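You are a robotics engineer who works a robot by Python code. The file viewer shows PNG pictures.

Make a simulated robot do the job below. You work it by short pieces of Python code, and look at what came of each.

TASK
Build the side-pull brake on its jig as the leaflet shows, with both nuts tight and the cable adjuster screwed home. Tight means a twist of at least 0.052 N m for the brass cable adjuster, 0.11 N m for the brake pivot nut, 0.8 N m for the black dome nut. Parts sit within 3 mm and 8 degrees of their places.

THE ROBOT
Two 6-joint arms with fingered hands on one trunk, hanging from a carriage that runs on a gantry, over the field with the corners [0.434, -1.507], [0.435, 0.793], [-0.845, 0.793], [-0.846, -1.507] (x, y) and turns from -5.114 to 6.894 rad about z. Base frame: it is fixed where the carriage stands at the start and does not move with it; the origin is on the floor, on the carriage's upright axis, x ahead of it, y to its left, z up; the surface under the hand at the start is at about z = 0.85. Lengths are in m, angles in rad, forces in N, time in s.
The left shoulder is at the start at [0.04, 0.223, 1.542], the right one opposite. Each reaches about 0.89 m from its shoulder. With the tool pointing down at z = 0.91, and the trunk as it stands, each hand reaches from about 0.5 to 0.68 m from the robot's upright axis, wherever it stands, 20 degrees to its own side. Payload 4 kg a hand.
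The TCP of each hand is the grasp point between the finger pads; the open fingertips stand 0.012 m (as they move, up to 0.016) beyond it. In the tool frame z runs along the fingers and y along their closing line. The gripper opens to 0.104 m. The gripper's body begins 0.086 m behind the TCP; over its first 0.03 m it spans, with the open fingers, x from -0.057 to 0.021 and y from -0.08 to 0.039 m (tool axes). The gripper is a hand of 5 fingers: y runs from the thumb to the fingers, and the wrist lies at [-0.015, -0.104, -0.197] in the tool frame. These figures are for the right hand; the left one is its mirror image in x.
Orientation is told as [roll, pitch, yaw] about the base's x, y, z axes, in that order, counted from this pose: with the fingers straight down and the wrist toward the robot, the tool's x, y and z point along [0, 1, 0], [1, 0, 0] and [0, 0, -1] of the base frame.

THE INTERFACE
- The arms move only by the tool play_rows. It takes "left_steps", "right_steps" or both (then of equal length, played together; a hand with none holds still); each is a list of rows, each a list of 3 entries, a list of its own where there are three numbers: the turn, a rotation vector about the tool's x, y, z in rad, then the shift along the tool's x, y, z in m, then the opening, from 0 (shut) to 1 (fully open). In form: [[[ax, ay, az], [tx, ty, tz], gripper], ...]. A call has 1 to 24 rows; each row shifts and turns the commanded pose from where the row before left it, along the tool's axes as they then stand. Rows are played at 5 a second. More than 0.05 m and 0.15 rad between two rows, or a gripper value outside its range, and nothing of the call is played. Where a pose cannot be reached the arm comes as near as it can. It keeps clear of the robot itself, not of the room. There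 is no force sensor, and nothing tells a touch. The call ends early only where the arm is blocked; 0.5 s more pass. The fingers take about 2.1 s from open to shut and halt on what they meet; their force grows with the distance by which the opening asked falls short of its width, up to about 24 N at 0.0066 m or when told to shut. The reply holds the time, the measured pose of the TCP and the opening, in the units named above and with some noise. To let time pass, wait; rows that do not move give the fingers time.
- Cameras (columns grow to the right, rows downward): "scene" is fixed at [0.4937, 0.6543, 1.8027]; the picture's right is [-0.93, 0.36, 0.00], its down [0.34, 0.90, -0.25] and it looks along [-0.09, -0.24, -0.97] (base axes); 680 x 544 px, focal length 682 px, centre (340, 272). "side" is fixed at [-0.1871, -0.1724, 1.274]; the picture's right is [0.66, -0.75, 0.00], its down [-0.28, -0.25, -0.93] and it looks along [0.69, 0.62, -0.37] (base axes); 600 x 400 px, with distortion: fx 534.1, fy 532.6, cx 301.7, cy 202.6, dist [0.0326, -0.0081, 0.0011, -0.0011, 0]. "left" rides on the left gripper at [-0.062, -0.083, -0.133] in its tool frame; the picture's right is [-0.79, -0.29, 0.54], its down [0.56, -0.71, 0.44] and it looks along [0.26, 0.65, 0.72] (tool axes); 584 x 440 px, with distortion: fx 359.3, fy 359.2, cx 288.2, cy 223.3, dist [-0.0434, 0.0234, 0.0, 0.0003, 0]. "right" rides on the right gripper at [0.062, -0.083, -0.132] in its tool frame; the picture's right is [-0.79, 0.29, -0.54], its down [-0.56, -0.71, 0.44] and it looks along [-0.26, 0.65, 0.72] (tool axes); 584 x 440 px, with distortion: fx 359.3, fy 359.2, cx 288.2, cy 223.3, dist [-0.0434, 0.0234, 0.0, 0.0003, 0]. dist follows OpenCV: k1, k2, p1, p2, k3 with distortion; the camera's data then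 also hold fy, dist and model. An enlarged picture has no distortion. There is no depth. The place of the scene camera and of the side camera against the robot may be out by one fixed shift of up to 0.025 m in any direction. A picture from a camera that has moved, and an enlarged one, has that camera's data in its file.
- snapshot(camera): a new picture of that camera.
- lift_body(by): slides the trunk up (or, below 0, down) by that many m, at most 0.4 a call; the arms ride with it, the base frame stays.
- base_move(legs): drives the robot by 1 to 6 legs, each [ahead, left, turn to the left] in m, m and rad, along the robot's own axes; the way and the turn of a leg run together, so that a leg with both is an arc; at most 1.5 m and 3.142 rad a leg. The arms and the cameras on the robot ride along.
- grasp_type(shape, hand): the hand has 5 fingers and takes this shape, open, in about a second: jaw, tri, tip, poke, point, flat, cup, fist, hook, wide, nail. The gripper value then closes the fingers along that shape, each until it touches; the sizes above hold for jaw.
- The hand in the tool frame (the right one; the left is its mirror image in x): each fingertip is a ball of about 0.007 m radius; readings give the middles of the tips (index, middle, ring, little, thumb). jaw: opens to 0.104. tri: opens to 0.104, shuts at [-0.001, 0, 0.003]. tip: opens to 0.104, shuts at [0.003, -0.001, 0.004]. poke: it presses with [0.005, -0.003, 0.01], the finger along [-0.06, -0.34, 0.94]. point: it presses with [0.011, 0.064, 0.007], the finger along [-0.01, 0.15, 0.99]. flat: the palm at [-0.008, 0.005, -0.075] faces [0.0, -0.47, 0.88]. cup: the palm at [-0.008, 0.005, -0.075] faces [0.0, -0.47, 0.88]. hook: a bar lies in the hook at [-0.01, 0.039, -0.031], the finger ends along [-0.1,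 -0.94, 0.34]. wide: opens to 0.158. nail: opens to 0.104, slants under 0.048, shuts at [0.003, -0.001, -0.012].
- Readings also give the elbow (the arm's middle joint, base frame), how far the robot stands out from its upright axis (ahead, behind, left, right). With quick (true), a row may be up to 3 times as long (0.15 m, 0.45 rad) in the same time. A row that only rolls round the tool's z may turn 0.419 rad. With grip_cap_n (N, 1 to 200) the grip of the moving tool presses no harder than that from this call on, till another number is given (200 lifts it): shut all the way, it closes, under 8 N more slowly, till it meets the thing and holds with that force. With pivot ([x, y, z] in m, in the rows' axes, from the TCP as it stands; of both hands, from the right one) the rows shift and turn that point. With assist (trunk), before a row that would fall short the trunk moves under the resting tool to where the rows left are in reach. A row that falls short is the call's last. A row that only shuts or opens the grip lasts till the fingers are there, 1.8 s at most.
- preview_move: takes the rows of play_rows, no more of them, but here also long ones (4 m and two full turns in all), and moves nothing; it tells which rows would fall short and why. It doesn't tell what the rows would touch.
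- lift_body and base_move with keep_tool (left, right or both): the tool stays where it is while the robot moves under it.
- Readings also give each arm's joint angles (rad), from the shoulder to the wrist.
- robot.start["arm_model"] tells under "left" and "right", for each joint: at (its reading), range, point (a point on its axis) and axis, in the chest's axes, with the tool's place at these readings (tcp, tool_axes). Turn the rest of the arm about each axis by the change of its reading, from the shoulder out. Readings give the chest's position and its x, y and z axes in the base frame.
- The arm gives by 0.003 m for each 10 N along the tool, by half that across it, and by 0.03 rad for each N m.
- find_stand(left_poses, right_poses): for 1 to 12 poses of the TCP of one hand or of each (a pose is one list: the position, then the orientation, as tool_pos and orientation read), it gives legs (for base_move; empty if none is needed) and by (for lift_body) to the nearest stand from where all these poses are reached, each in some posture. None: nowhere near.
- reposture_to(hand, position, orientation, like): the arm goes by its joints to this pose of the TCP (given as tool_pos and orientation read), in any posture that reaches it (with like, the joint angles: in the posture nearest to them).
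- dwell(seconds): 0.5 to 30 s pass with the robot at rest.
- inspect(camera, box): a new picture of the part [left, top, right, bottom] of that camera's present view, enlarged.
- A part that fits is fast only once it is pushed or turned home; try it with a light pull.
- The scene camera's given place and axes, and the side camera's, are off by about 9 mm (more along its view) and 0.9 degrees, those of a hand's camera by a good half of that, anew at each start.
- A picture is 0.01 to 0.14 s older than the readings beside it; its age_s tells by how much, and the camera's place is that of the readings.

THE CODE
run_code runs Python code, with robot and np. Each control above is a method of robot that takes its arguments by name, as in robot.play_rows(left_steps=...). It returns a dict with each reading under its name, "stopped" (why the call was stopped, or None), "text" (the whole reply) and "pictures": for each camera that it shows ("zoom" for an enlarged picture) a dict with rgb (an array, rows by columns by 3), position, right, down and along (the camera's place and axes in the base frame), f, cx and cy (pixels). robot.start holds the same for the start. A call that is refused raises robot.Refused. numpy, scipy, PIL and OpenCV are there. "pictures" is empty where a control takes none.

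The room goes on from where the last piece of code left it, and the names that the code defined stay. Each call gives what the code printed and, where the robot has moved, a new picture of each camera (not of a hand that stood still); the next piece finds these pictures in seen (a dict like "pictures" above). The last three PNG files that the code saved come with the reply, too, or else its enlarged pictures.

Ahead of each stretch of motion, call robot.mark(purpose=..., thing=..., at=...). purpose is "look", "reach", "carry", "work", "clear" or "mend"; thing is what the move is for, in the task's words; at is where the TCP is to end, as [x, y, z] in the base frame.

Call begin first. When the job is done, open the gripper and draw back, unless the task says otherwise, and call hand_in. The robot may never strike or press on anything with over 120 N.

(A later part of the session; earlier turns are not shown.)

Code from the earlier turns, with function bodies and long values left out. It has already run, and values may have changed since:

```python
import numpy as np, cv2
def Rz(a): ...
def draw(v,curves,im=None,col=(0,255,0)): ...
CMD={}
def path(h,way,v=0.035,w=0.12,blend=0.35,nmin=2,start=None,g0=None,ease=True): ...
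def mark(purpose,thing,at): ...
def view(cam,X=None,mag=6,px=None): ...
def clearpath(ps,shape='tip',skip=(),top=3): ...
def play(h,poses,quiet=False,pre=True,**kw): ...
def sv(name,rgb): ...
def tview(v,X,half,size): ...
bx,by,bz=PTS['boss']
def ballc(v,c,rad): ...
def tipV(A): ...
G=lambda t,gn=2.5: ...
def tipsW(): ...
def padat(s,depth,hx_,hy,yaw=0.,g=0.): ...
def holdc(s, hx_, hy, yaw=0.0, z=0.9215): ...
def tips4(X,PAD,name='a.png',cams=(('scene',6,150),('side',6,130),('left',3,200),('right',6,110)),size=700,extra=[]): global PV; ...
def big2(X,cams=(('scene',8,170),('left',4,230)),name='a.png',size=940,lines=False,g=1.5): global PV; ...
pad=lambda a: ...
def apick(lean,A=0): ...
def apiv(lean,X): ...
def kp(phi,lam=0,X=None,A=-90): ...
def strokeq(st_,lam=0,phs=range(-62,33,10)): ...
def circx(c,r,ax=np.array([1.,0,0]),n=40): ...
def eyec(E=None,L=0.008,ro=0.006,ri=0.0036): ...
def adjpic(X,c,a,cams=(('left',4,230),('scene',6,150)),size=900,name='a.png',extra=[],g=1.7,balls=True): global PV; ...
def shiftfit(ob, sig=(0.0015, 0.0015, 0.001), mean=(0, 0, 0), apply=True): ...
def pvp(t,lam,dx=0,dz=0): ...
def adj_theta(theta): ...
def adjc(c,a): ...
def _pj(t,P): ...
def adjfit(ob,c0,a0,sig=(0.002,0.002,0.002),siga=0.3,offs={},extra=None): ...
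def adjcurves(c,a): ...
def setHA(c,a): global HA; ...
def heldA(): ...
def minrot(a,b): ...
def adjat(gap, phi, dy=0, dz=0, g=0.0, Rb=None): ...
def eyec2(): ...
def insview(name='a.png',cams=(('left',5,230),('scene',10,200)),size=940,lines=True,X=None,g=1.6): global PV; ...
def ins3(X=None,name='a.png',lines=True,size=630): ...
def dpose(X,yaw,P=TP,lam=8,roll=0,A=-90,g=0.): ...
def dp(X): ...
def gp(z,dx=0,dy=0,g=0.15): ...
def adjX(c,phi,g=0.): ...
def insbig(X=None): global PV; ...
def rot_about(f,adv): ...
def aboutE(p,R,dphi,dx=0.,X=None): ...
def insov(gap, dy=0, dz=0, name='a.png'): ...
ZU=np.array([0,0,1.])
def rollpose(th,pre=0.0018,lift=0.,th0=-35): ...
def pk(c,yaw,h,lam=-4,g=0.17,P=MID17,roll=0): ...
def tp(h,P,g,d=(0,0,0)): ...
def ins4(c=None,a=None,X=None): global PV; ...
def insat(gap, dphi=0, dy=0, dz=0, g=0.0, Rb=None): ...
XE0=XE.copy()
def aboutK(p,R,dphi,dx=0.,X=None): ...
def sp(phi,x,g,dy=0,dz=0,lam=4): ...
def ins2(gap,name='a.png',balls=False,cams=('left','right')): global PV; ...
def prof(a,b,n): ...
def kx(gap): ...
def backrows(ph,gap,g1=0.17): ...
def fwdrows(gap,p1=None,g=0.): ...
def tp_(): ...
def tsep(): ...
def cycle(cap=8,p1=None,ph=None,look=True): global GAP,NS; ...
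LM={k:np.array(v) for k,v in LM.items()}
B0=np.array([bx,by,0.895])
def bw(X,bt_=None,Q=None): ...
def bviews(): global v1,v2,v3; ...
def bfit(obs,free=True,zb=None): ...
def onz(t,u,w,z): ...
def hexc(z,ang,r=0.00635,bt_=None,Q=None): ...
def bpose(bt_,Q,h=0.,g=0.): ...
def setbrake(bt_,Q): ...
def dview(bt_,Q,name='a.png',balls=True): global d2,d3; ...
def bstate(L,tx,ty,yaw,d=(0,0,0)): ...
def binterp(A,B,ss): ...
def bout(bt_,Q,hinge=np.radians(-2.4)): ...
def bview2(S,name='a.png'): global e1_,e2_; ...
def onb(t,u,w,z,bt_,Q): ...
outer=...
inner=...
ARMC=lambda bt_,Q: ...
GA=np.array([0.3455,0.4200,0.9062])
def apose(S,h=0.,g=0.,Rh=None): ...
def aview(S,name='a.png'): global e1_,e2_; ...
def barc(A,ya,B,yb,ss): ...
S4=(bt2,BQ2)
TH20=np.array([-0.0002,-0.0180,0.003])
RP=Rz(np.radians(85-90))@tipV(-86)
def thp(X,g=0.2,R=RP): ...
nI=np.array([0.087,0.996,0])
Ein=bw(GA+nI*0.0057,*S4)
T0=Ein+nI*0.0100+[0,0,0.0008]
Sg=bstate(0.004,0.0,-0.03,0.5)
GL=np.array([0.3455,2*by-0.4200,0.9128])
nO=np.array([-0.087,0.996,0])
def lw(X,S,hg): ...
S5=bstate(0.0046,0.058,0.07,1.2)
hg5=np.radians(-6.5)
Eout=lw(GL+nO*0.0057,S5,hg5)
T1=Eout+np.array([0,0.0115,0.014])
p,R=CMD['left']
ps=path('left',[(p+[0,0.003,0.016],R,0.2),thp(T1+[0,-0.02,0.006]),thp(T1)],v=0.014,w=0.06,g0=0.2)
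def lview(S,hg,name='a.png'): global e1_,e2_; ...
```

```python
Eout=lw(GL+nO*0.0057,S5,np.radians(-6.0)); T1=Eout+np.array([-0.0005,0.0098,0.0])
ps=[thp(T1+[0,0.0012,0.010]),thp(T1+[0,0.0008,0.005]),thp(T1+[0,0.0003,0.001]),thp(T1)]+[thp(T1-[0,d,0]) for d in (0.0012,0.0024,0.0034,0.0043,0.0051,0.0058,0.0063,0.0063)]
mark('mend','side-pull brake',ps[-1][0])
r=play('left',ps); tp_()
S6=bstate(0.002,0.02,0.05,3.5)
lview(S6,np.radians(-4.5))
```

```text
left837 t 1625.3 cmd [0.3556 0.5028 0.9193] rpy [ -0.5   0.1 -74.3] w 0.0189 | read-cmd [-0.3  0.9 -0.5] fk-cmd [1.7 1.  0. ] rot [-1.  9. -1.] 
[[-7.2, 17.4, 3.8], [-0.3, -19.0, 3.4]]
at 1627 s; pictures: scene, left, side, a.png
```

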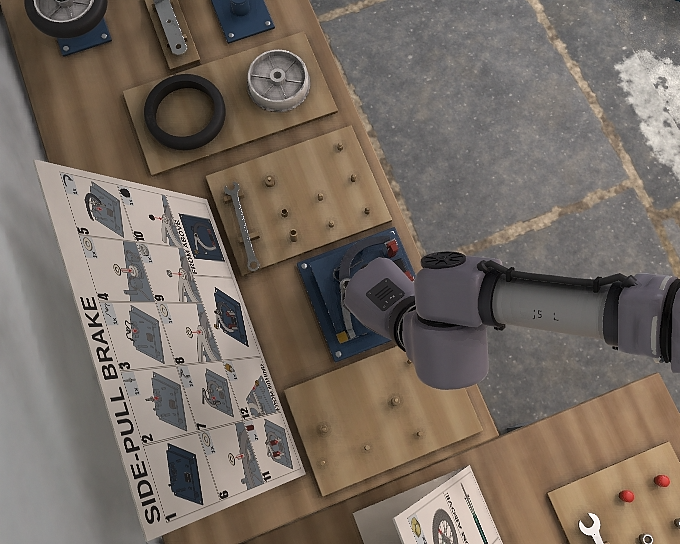

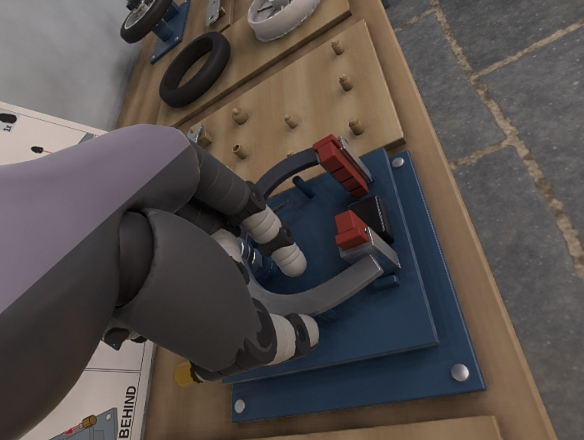

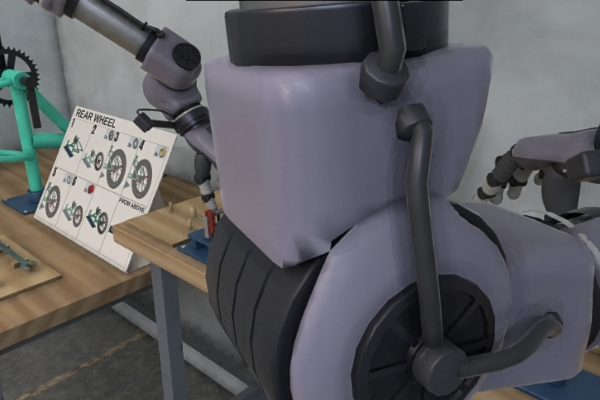

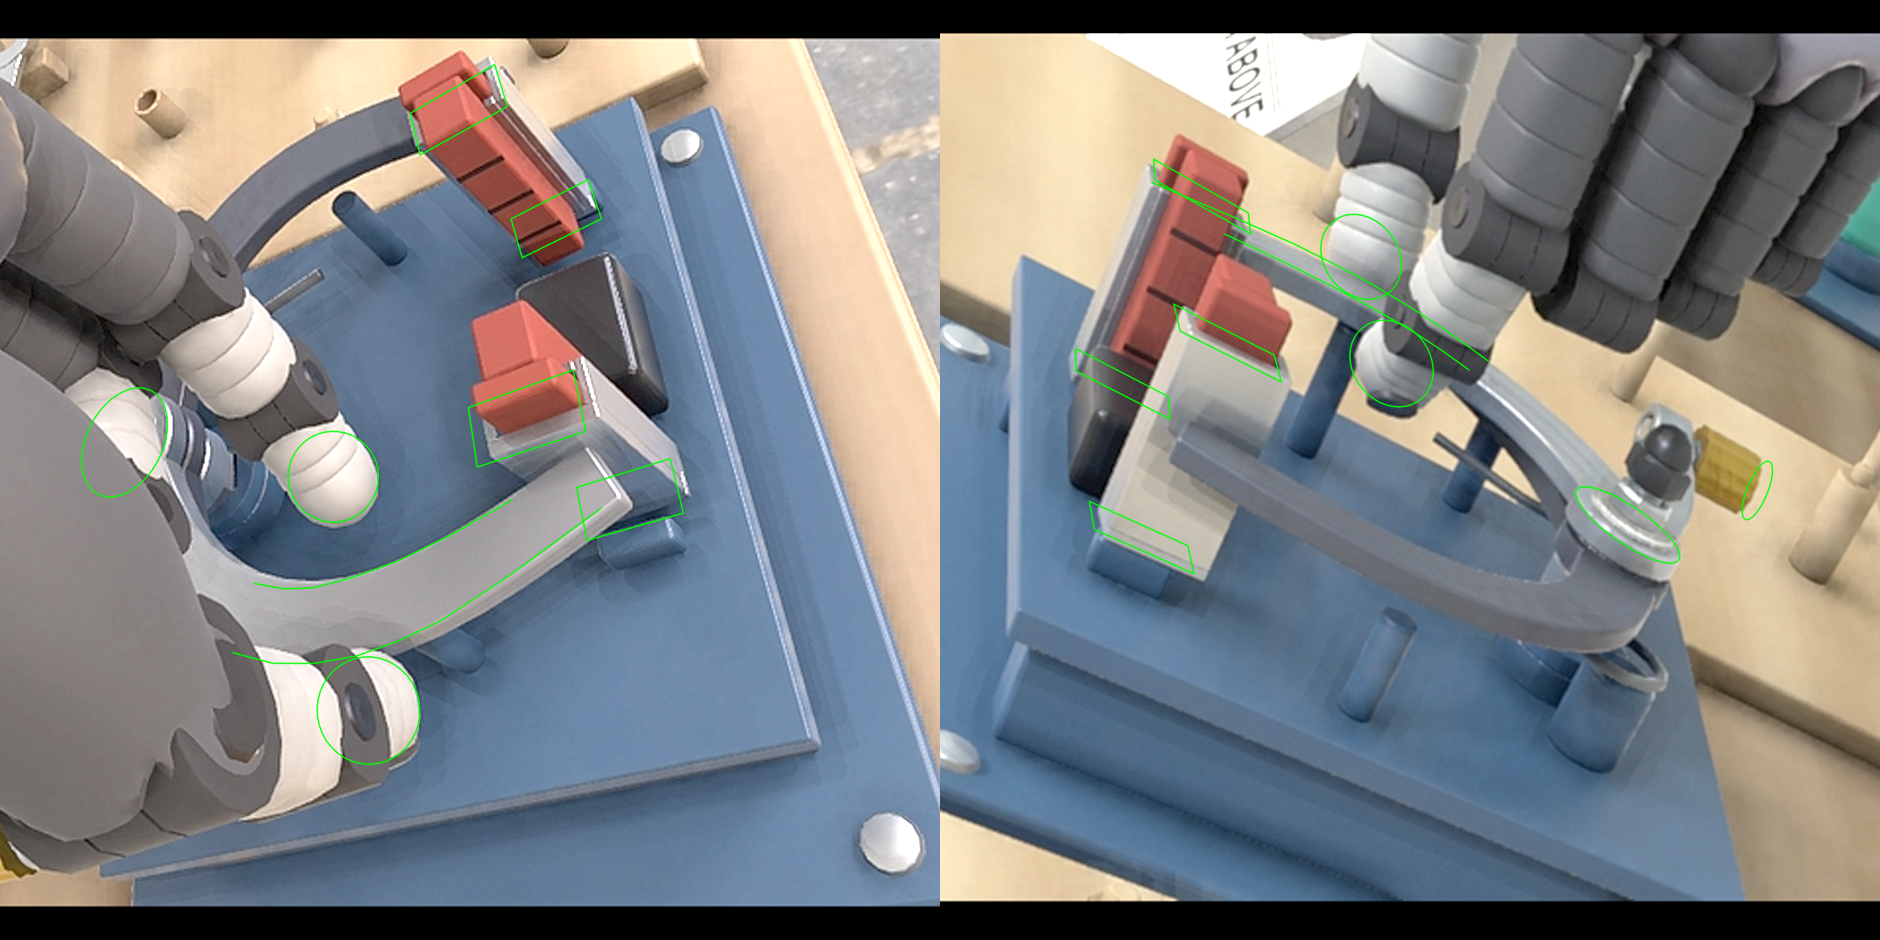

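```python
LM.update(dFib=np.array([0.3088,0.4421,0.8845]),lFi=np.array([0.3088,0.4828,0.9215]))
obs=[(e2_,'dF',246-2,335-5),(e2_,'dR',351-2,385-5),(e2_,'dFb',160-2,530-5),(e2_,'dRb',264-2,579-5),(e2_,'kn',810-2,484-5),(e2_,'do',727-2,449-5),
     (e1_,'dF',491,60),(e1_,'dFib',596,212),(e1_,'lF',592,414),(e1_,'lFi',582,362),(e1_,'lR',488,452),(e1_,'lFb',688,494)]
bt2,BQ2,bh2=bfit(obs); S6=(bt2,BQ2)
for k,X in dict(dBot=(0.3167,0.4329,0.884),GA=GA,dome=(bx,by,0.9355)).items(): print(k,bw(X,*S6).round(4),'dz',round((bw(X,*S6)-X)[2]*1e3,1))
for k,X in dict(lBot=(0.3167,0.4919,0.884),lpad=(0.3167,0.475,0.886),eye=(0.4139,0.5227,0.9134)).items():
    Y=lw(X,S6,bh2); print(k,Y.round(4),'dz',round((Y-X)[2]*1e3,1))
X2=np.array([0.393,0.462,0.897]); X=np.array([0.317,0.432,0.892])
sv('a.png',np.hstack([draw(G(tview(view('left',X2,6),X2,200,940),1.9),[]),draw(G(tview(view('right',X,10),X,220,940),1.6),[])]))
```

```text
res [-0.1 -0.2 -0.7 -0.3  0.5  0.7 -0.3 -0.4 -0.4 -0.2 -0.2  0.4 -0.1 -0.1 -0.2 -0.1  0.2  0.3 -0.5 -0.8 -0.3  0.5 -0.4  0.3 -0.3  0.1]
shift [0.1 1.1 3. ] axis [0.008 0.068 0.998] yaw 4.6 hinge -3.8 zb 0.3
dBot [0.3194 0.4272 0.8901] dz 6.1
GA [0.3493 0.4182 0.9127] dz 6.5
dome [0.3952 0.4662 0.9384] dz 2.9
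lBot [0.3163 0.491  0.8858] dz 1.8
lpad [0.3165 0.4743 0.8889] dz 2.9
eye [0.4132 0.5252 0.9121] dz -1.3
at 1631 s; pictures: a.png
```

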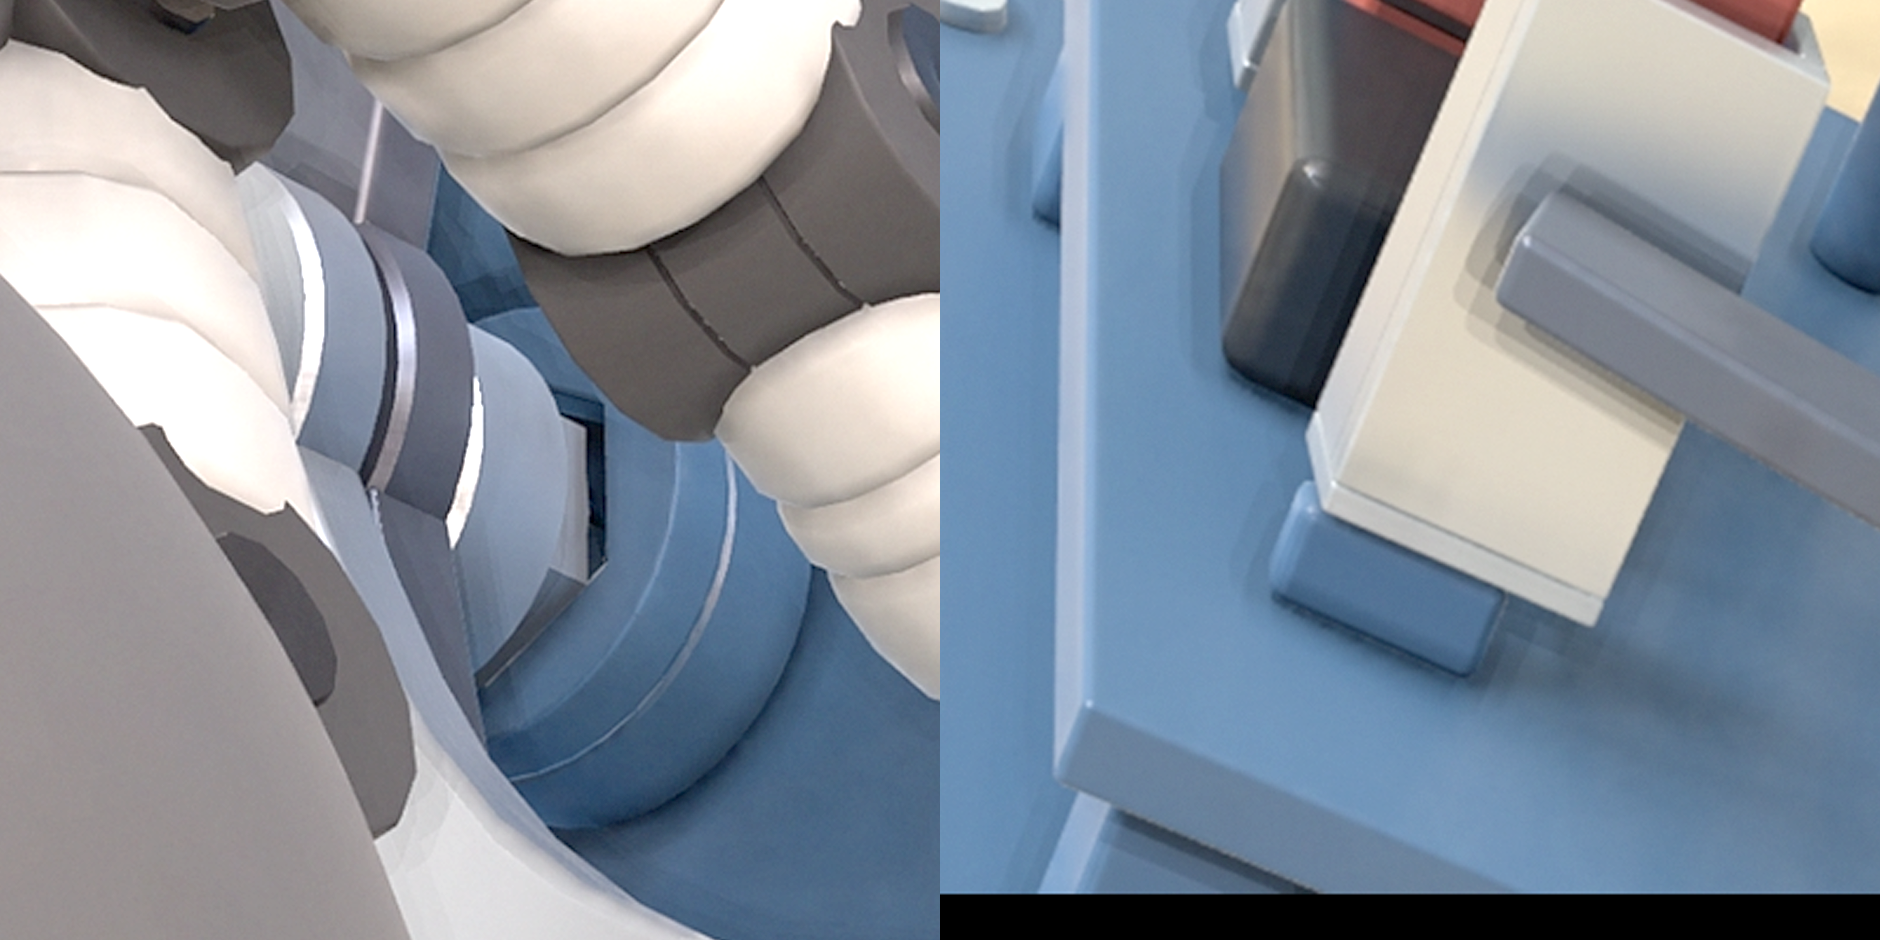

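```python
IX20=np.array([-0.0070,0.0168,0.0036])
def ixp(X,g=0.2,R=RP): return np.asarray(X)-R@IX20,R,g
Ed=bw(GA-nI*0.0057,*S6); T2=Ed+np.array([-0.0005,-0.0098,-0.0008]); print(Ed)
p,R=CMD['left']; setbrake(*bstate(0.003,0.008,0.068,2.5))
ps=[(p+[0,0.0015,0.001],R,0.2),(p+[0,0.0025,0.005],R,0.2)]
ps+=path('left',[(p+[0,0.001,0.017],R,0.2),ixp(T2+[0,0.002,0.021]),ixp(T2+[0,-0.001,0.004])],v=0.014,w=0.06,g0=0.2,start=ps[-1][:2])
ps+=[ixp(T2+[0,-0.0004,0.001]),ixp(T2)]
print(len(ps),clearpath(ps[3:],'tip',(),5))
mark('mend','side-pull brake',ps[-1][0])
r=play('left',ps); tp_()
aview(S6)
```

```text
[0.3492 0.4125 0.9131]
14 [(2.7, 'index', 'dk5', 10), (3.3, 'index', 'dk4', 10), (4.9, 'index', 'dk6', 10), (5.6, 'thumb', 'dk5', 9), (6.1, 'thumb', 'dk6', 9)]
left838 t 1634.9 cmd [0.3509 0.4207 0.9159] rpy [ -0.5   0.1 -74.3] w 0.019 | read-cmd [ 1.1  0.1 -0.6] fk-cmd [ 1.6  0.4 -0.3] rot [-1.  9. -1.] 
[[-7.2, 17.4, 3.8], [0.5, -17.5, 2.6]]
at 1635 s; pictures: scene, left, side, a.png
```

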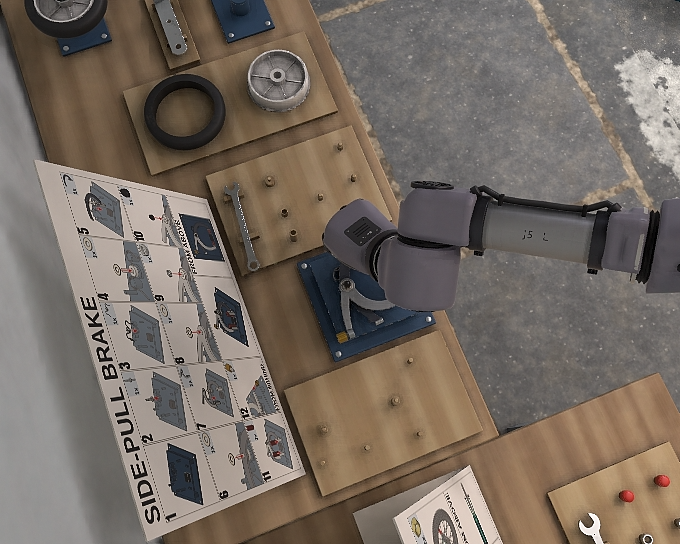

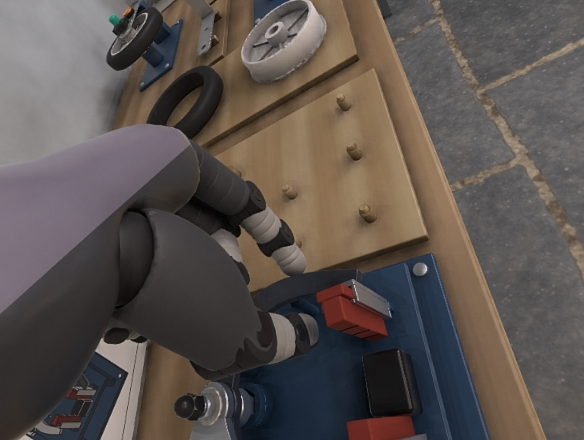

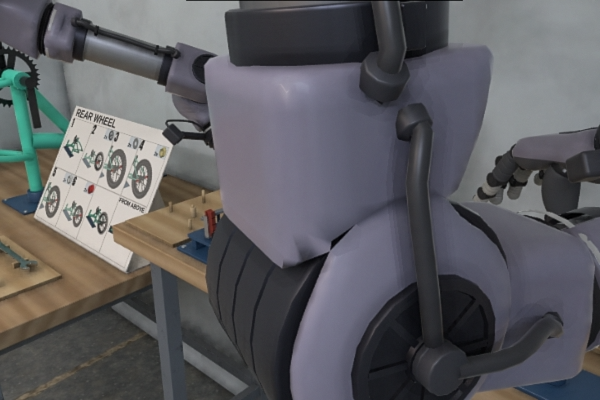

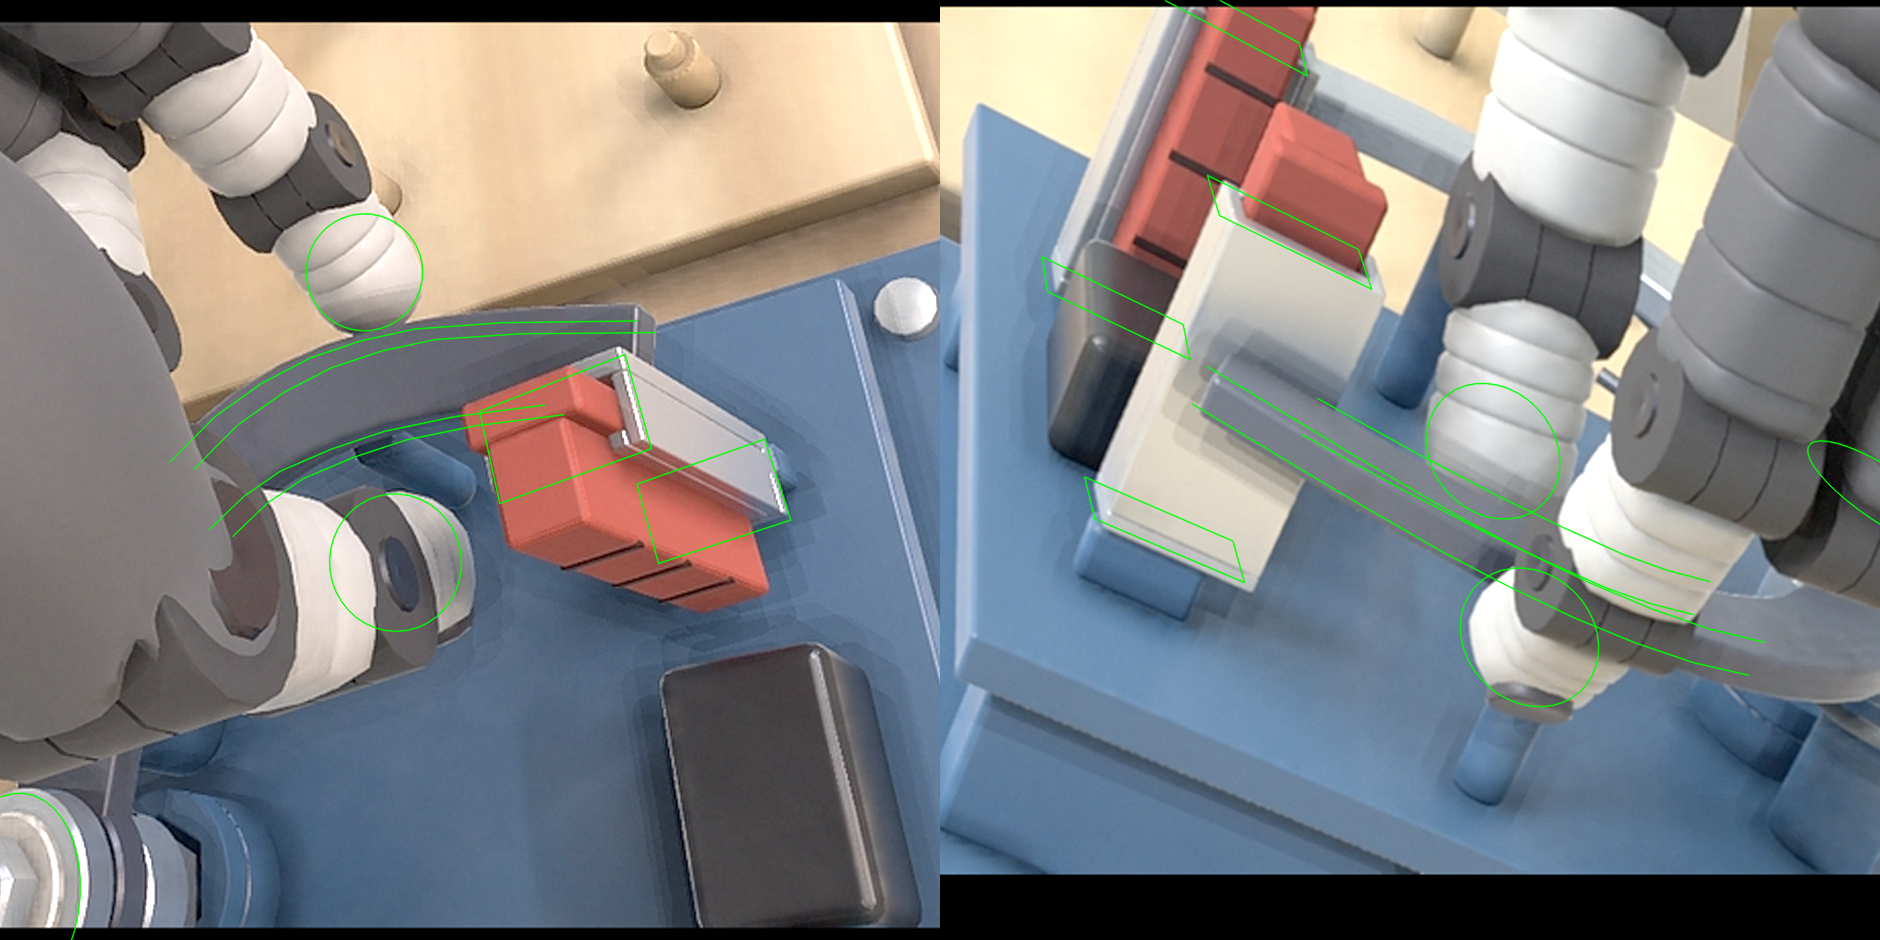

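```python
ps=[ixp(T2+[0,d,-0.0003]) for d in (0.001,0.002,0.003,0.0038,0.0045,0.0051,0.0056,0.0056)]
r=play('left',ps); tp_()
SN=(np.zeros(3),np.eye(3))
aview(SN); bview2(SN,'b.png')
```

```text
left839 t 1636.6 cmd [0.3509 0.4263 0.9156] rpy [ -0.5   0.1 -74.3] w 0.0194 | read-cmd [ 0.1 -1.3 -0.4] fk-cmd [ 2.4  0.6 -0.3] rot [-1.  9. -1.] 
[[-7.2, 17.4, 3.8], [0.5, -17.5, 2.6]]
at 1640 s; pictures: scene, left, side, a.png, b.png
```

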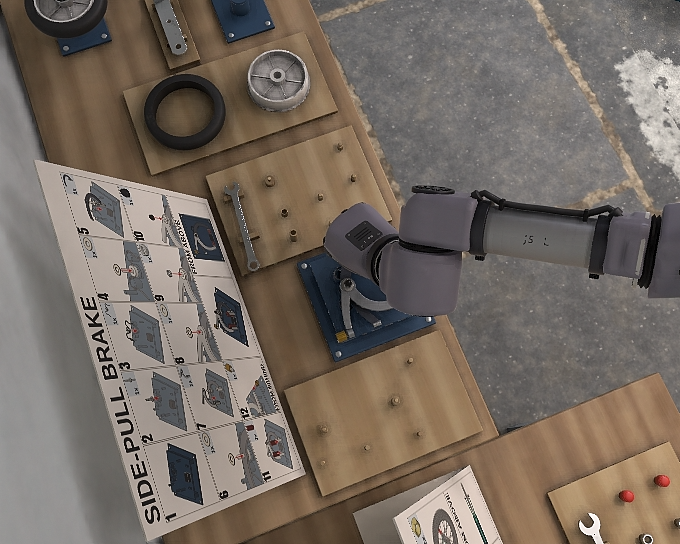

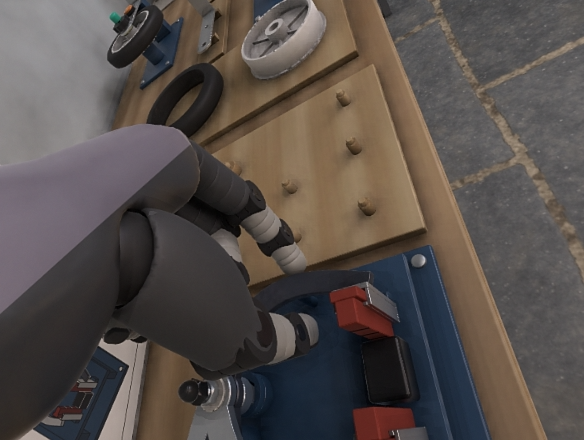

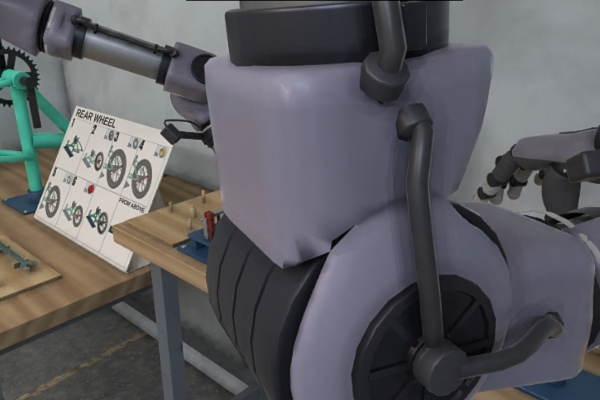

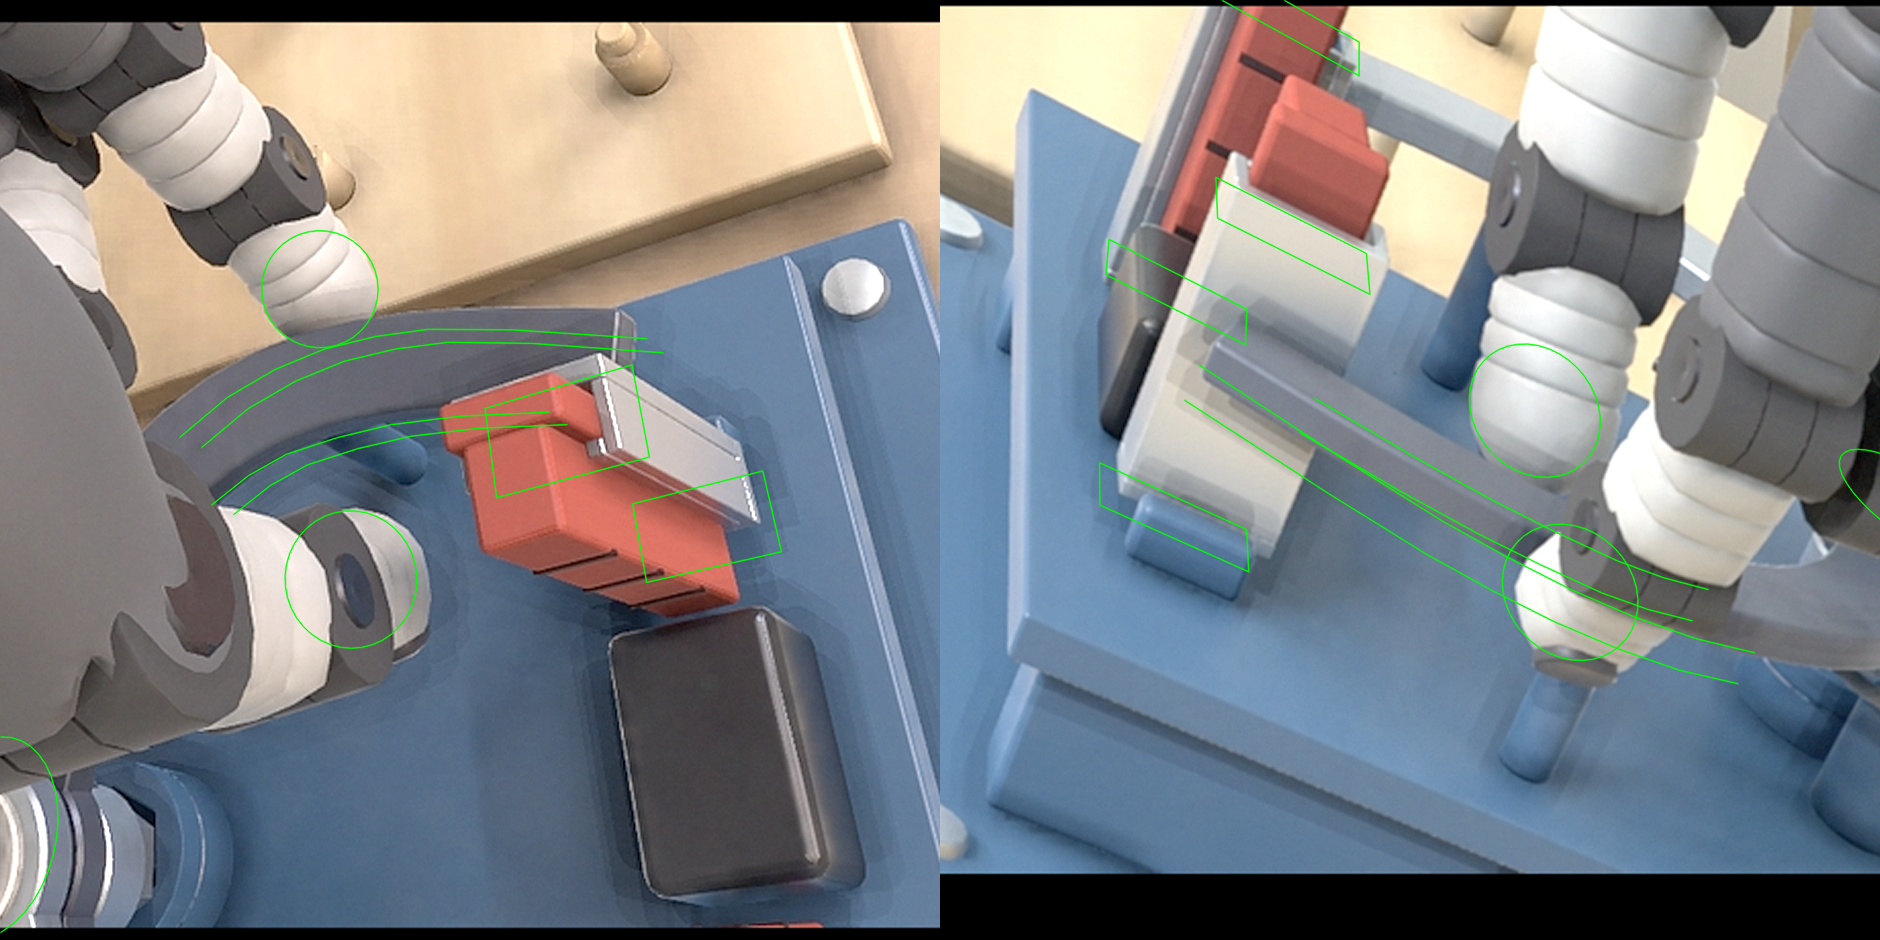

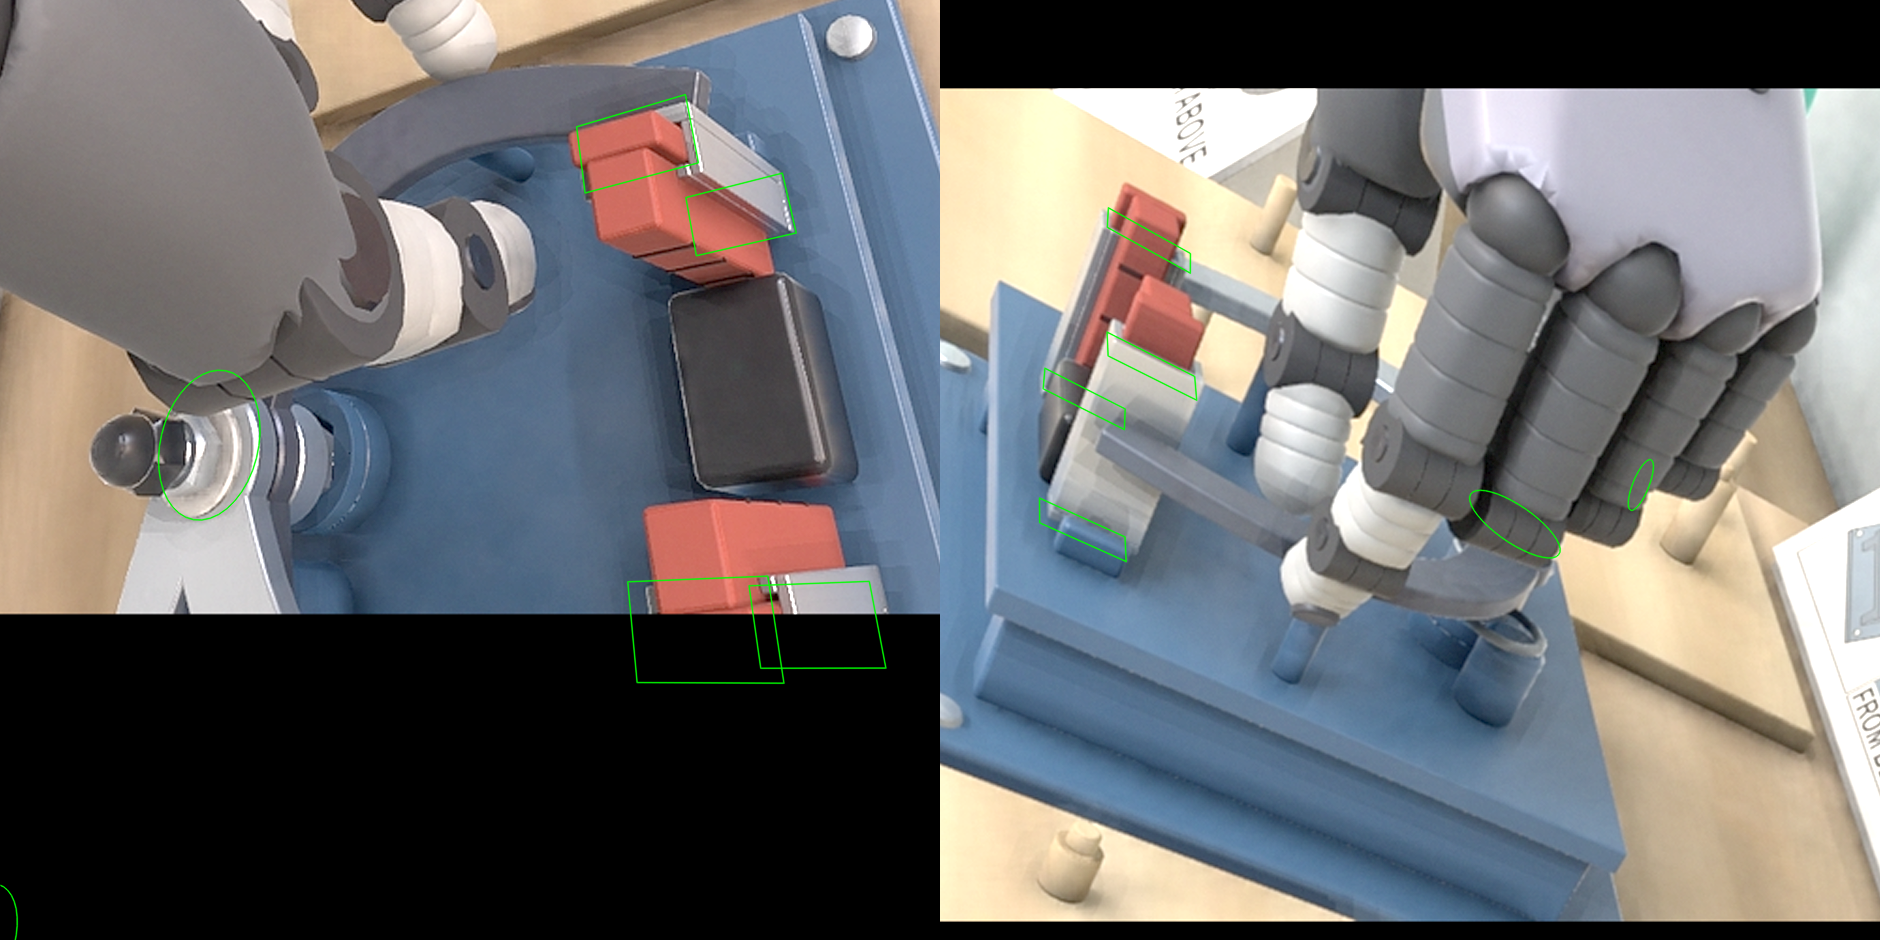

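```python
p,R=CMD['left']; setbrake(*bstate(0.002,0,0.02,0))
Hd=thp(np.array([bx,by+0.0005,0.9355+0.007+0.012]))
ps=[(p+[0,-0.002,0.001],R,0.2),(p+[0,-0.003,0.006],R,0.2)]
ps+=path('left',[(p+[0.002,-0.002,0.026],R,0.2),(Hd[0]+[-0.012,-0.004,0.002],R,0.2),Hd],v=0.012,w=0.06,g0=0.2,start=ps[-1][:2])
print(len(ps),clearpath(ps[2:],'tip',(),5))
mark('mend','side-pull brake',ps[-1][0])
r=play('left',ps); tp_()
def nview(name='a.png',hg=0.):
    global e1_,e2_
    X=np.array([0.365,0.47,0.905]); X2=np.array([0.365,0.47,0.905])
    e1_=tview(view('left',X,1.5),X,240,940); e2_=tview(view('right',X2,3.8),X2,250,940)
    sv(name,np.hstack([draw(G(t,1.7),bout(*SN,hg)) for t in (e1_,e2_)]))
nview()
X2=np.array([0.393,0.462,0.905])
h1=tview(view('left',X2,3.6),X2,210,940); h2=tview(view('right',X2,10),X2,230,940)
ov=[circx(np.array([bx,by,z]),r_,ZU) for z,r_ in ((0.9155,0.0103),(0.895,0.011),(0.9285,0.005))]
sv('b.png',np.hstack([draw(G(t,1.8),ov) for t in (h1,h2)]))
```

```text
11 [(7.0, 'index', 'dk4', 0), (7.0, 'index', 'dk5', 0), (8.5, 'thumb', 'dome', 8), (10.1, 'index', 'dk6', 0), (12.6, 'thumb', 'dk5', 0)]
left840 t 1643.7 cmd [0.3998 0.4456 0.9575] rpy [ -0.5   0.1 -74.3] w 0.0193 | read-cmd [ 1.5 -1.3  0.3] fk-cmd [ 1.1  0.9 -0.3] rot [-1.  9. -1.] 
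[[-7.2, 17.4, 3.8], [0.5, -17.5, 2.6]]
at 1644 s; pictures: scene, left, side, a.png, b.png
```

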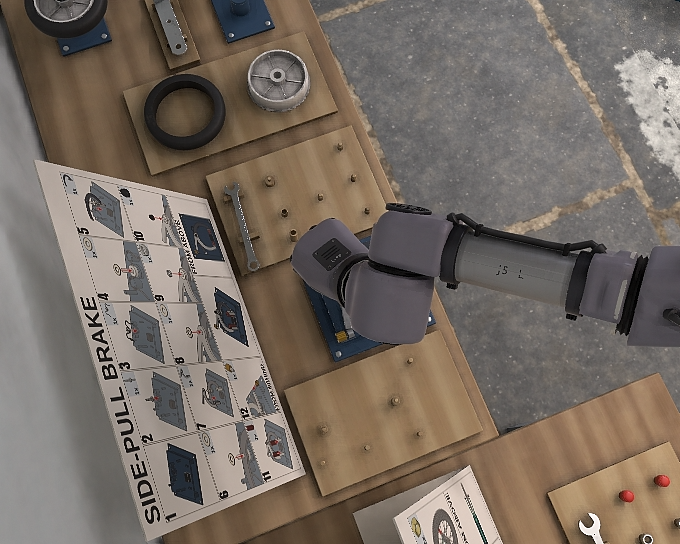

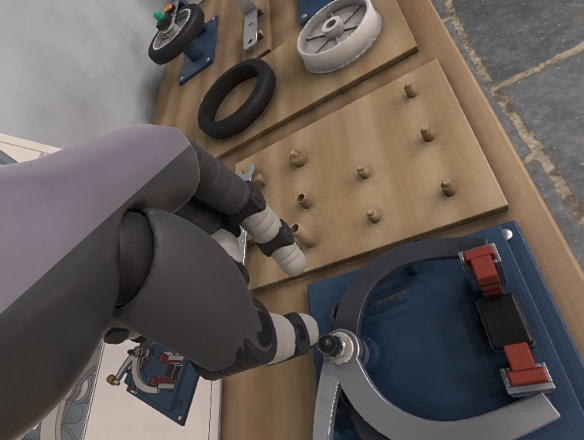

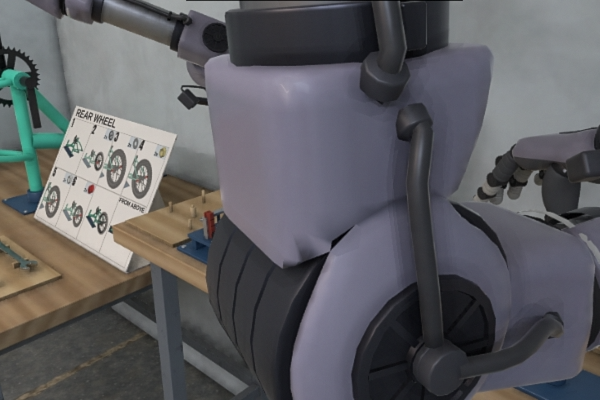

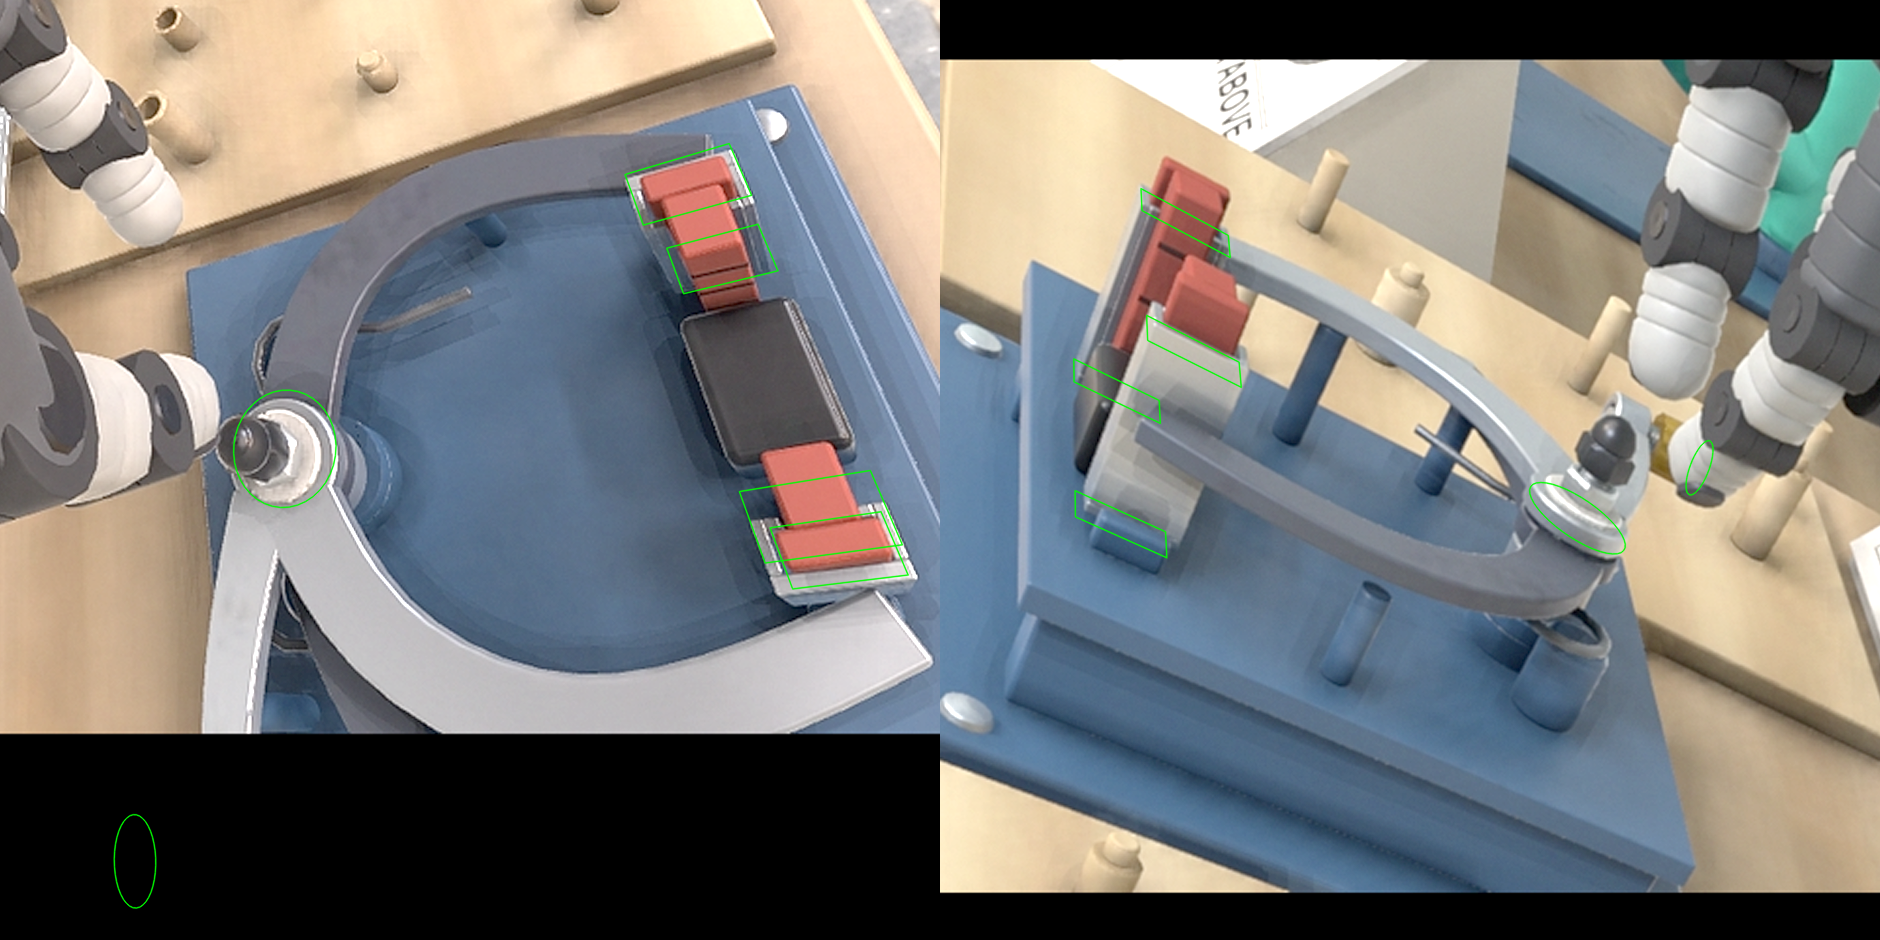

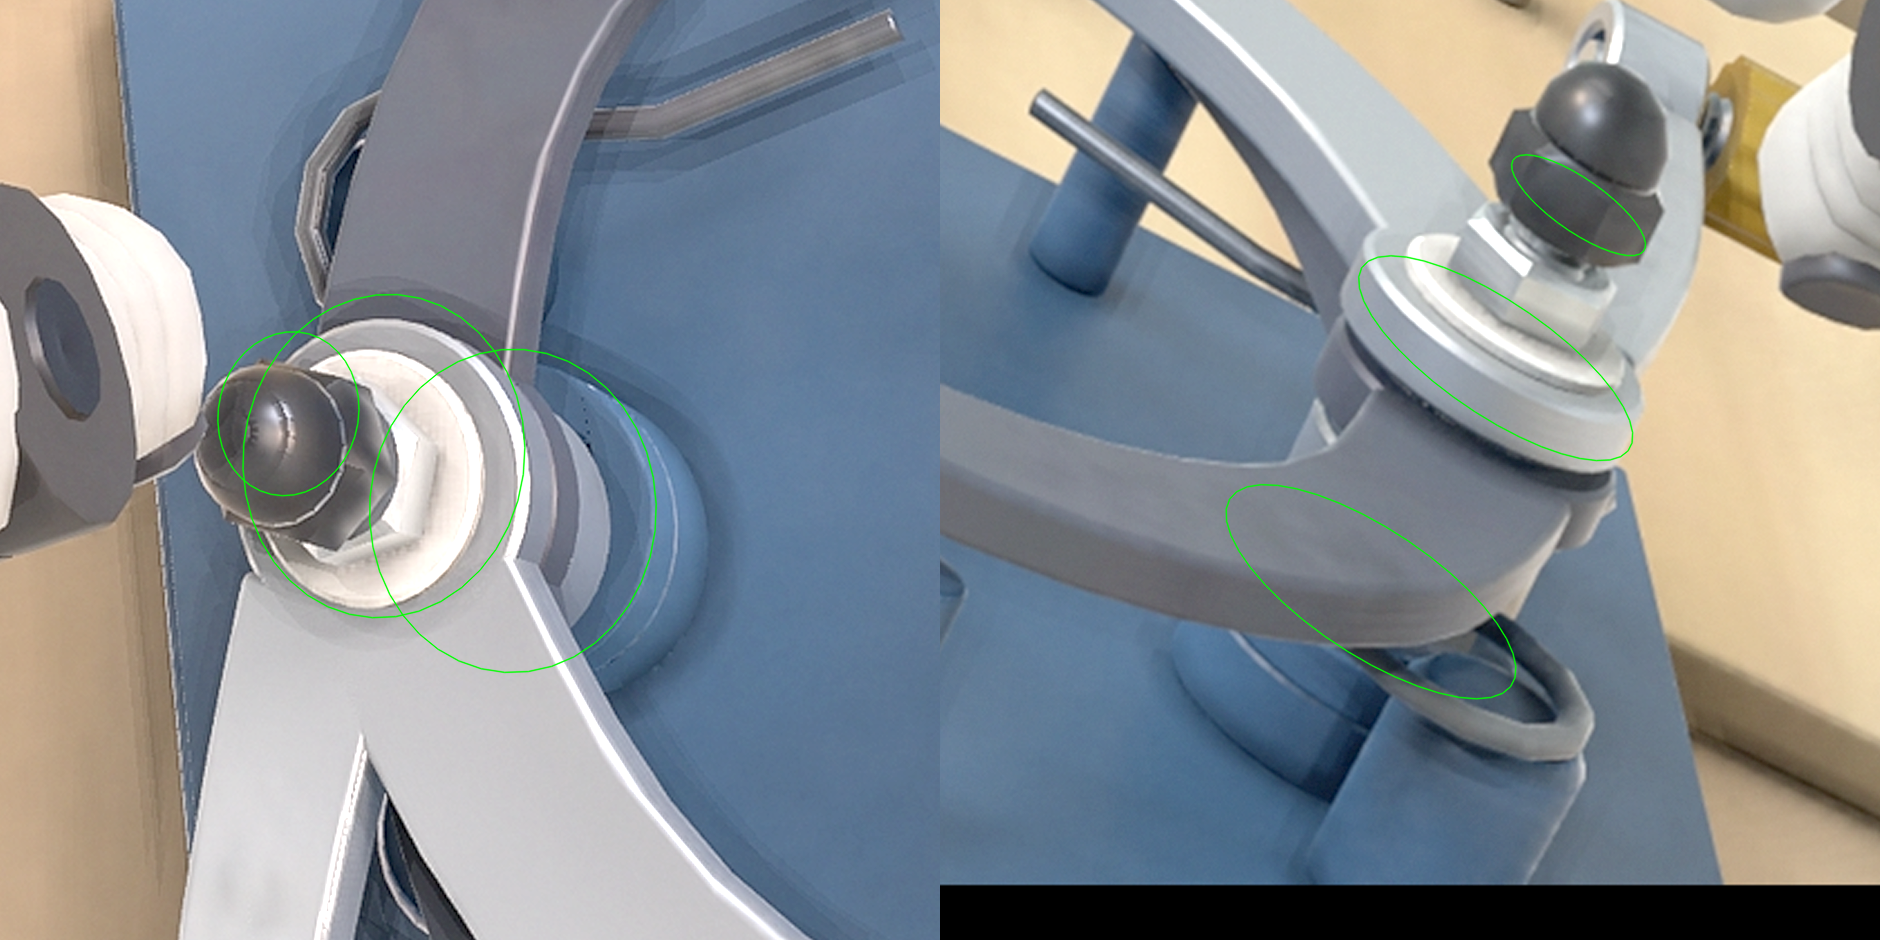

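```python
XEs=XE0+[0.0007,-0.00025,0]; Xs=XEs+[0.008,0,0]
h3=tview(view('right',Xs,13),Xs,190,940)
XE=XEs
X2=np.array([0.395,0.462,0.897])
h4=tview(view('right',X2,13),X2,200,940)
sv('a.png',np.hstack([draw(G(h3,1.6),eyec2()),draw(G(h4,1.9),[])]))
for z in (0.901,0.903,0.905,0.907):
    a=onz(h1,895,25,z+0.002); b=onz(h2,100-7,100-9,z)
    print(z,a,np.hypot(*(a-[bx,by])).round(4),np.degrees(np.arctan2(a[1]-by,bx-a[0])).round(1),b,np.hypot(*(b-[bx,by])).round(4),np.degrees(np.arctan2(b[1]-by,bx-b[0])).round(1))
```

```text
0.901 [0.3581 0.4385] 0.0437 -33.1 [0.3703 0.5003] 0.0451 57.2
0.903 [0.3576 0.4392] 0.0438 -32.0 [0.3691 0.4957] 0.042 52.4
0.905 [0.3571 0.44  ] 0.0438 -30.7 [0.3679 0.4911] 0.0393 46.9
0.907 [0.3566 0.4408] 0.0438 -29.5 [0.3666 0.4864] 0.037 40.5
at 1644 s; pictures: a.png
```

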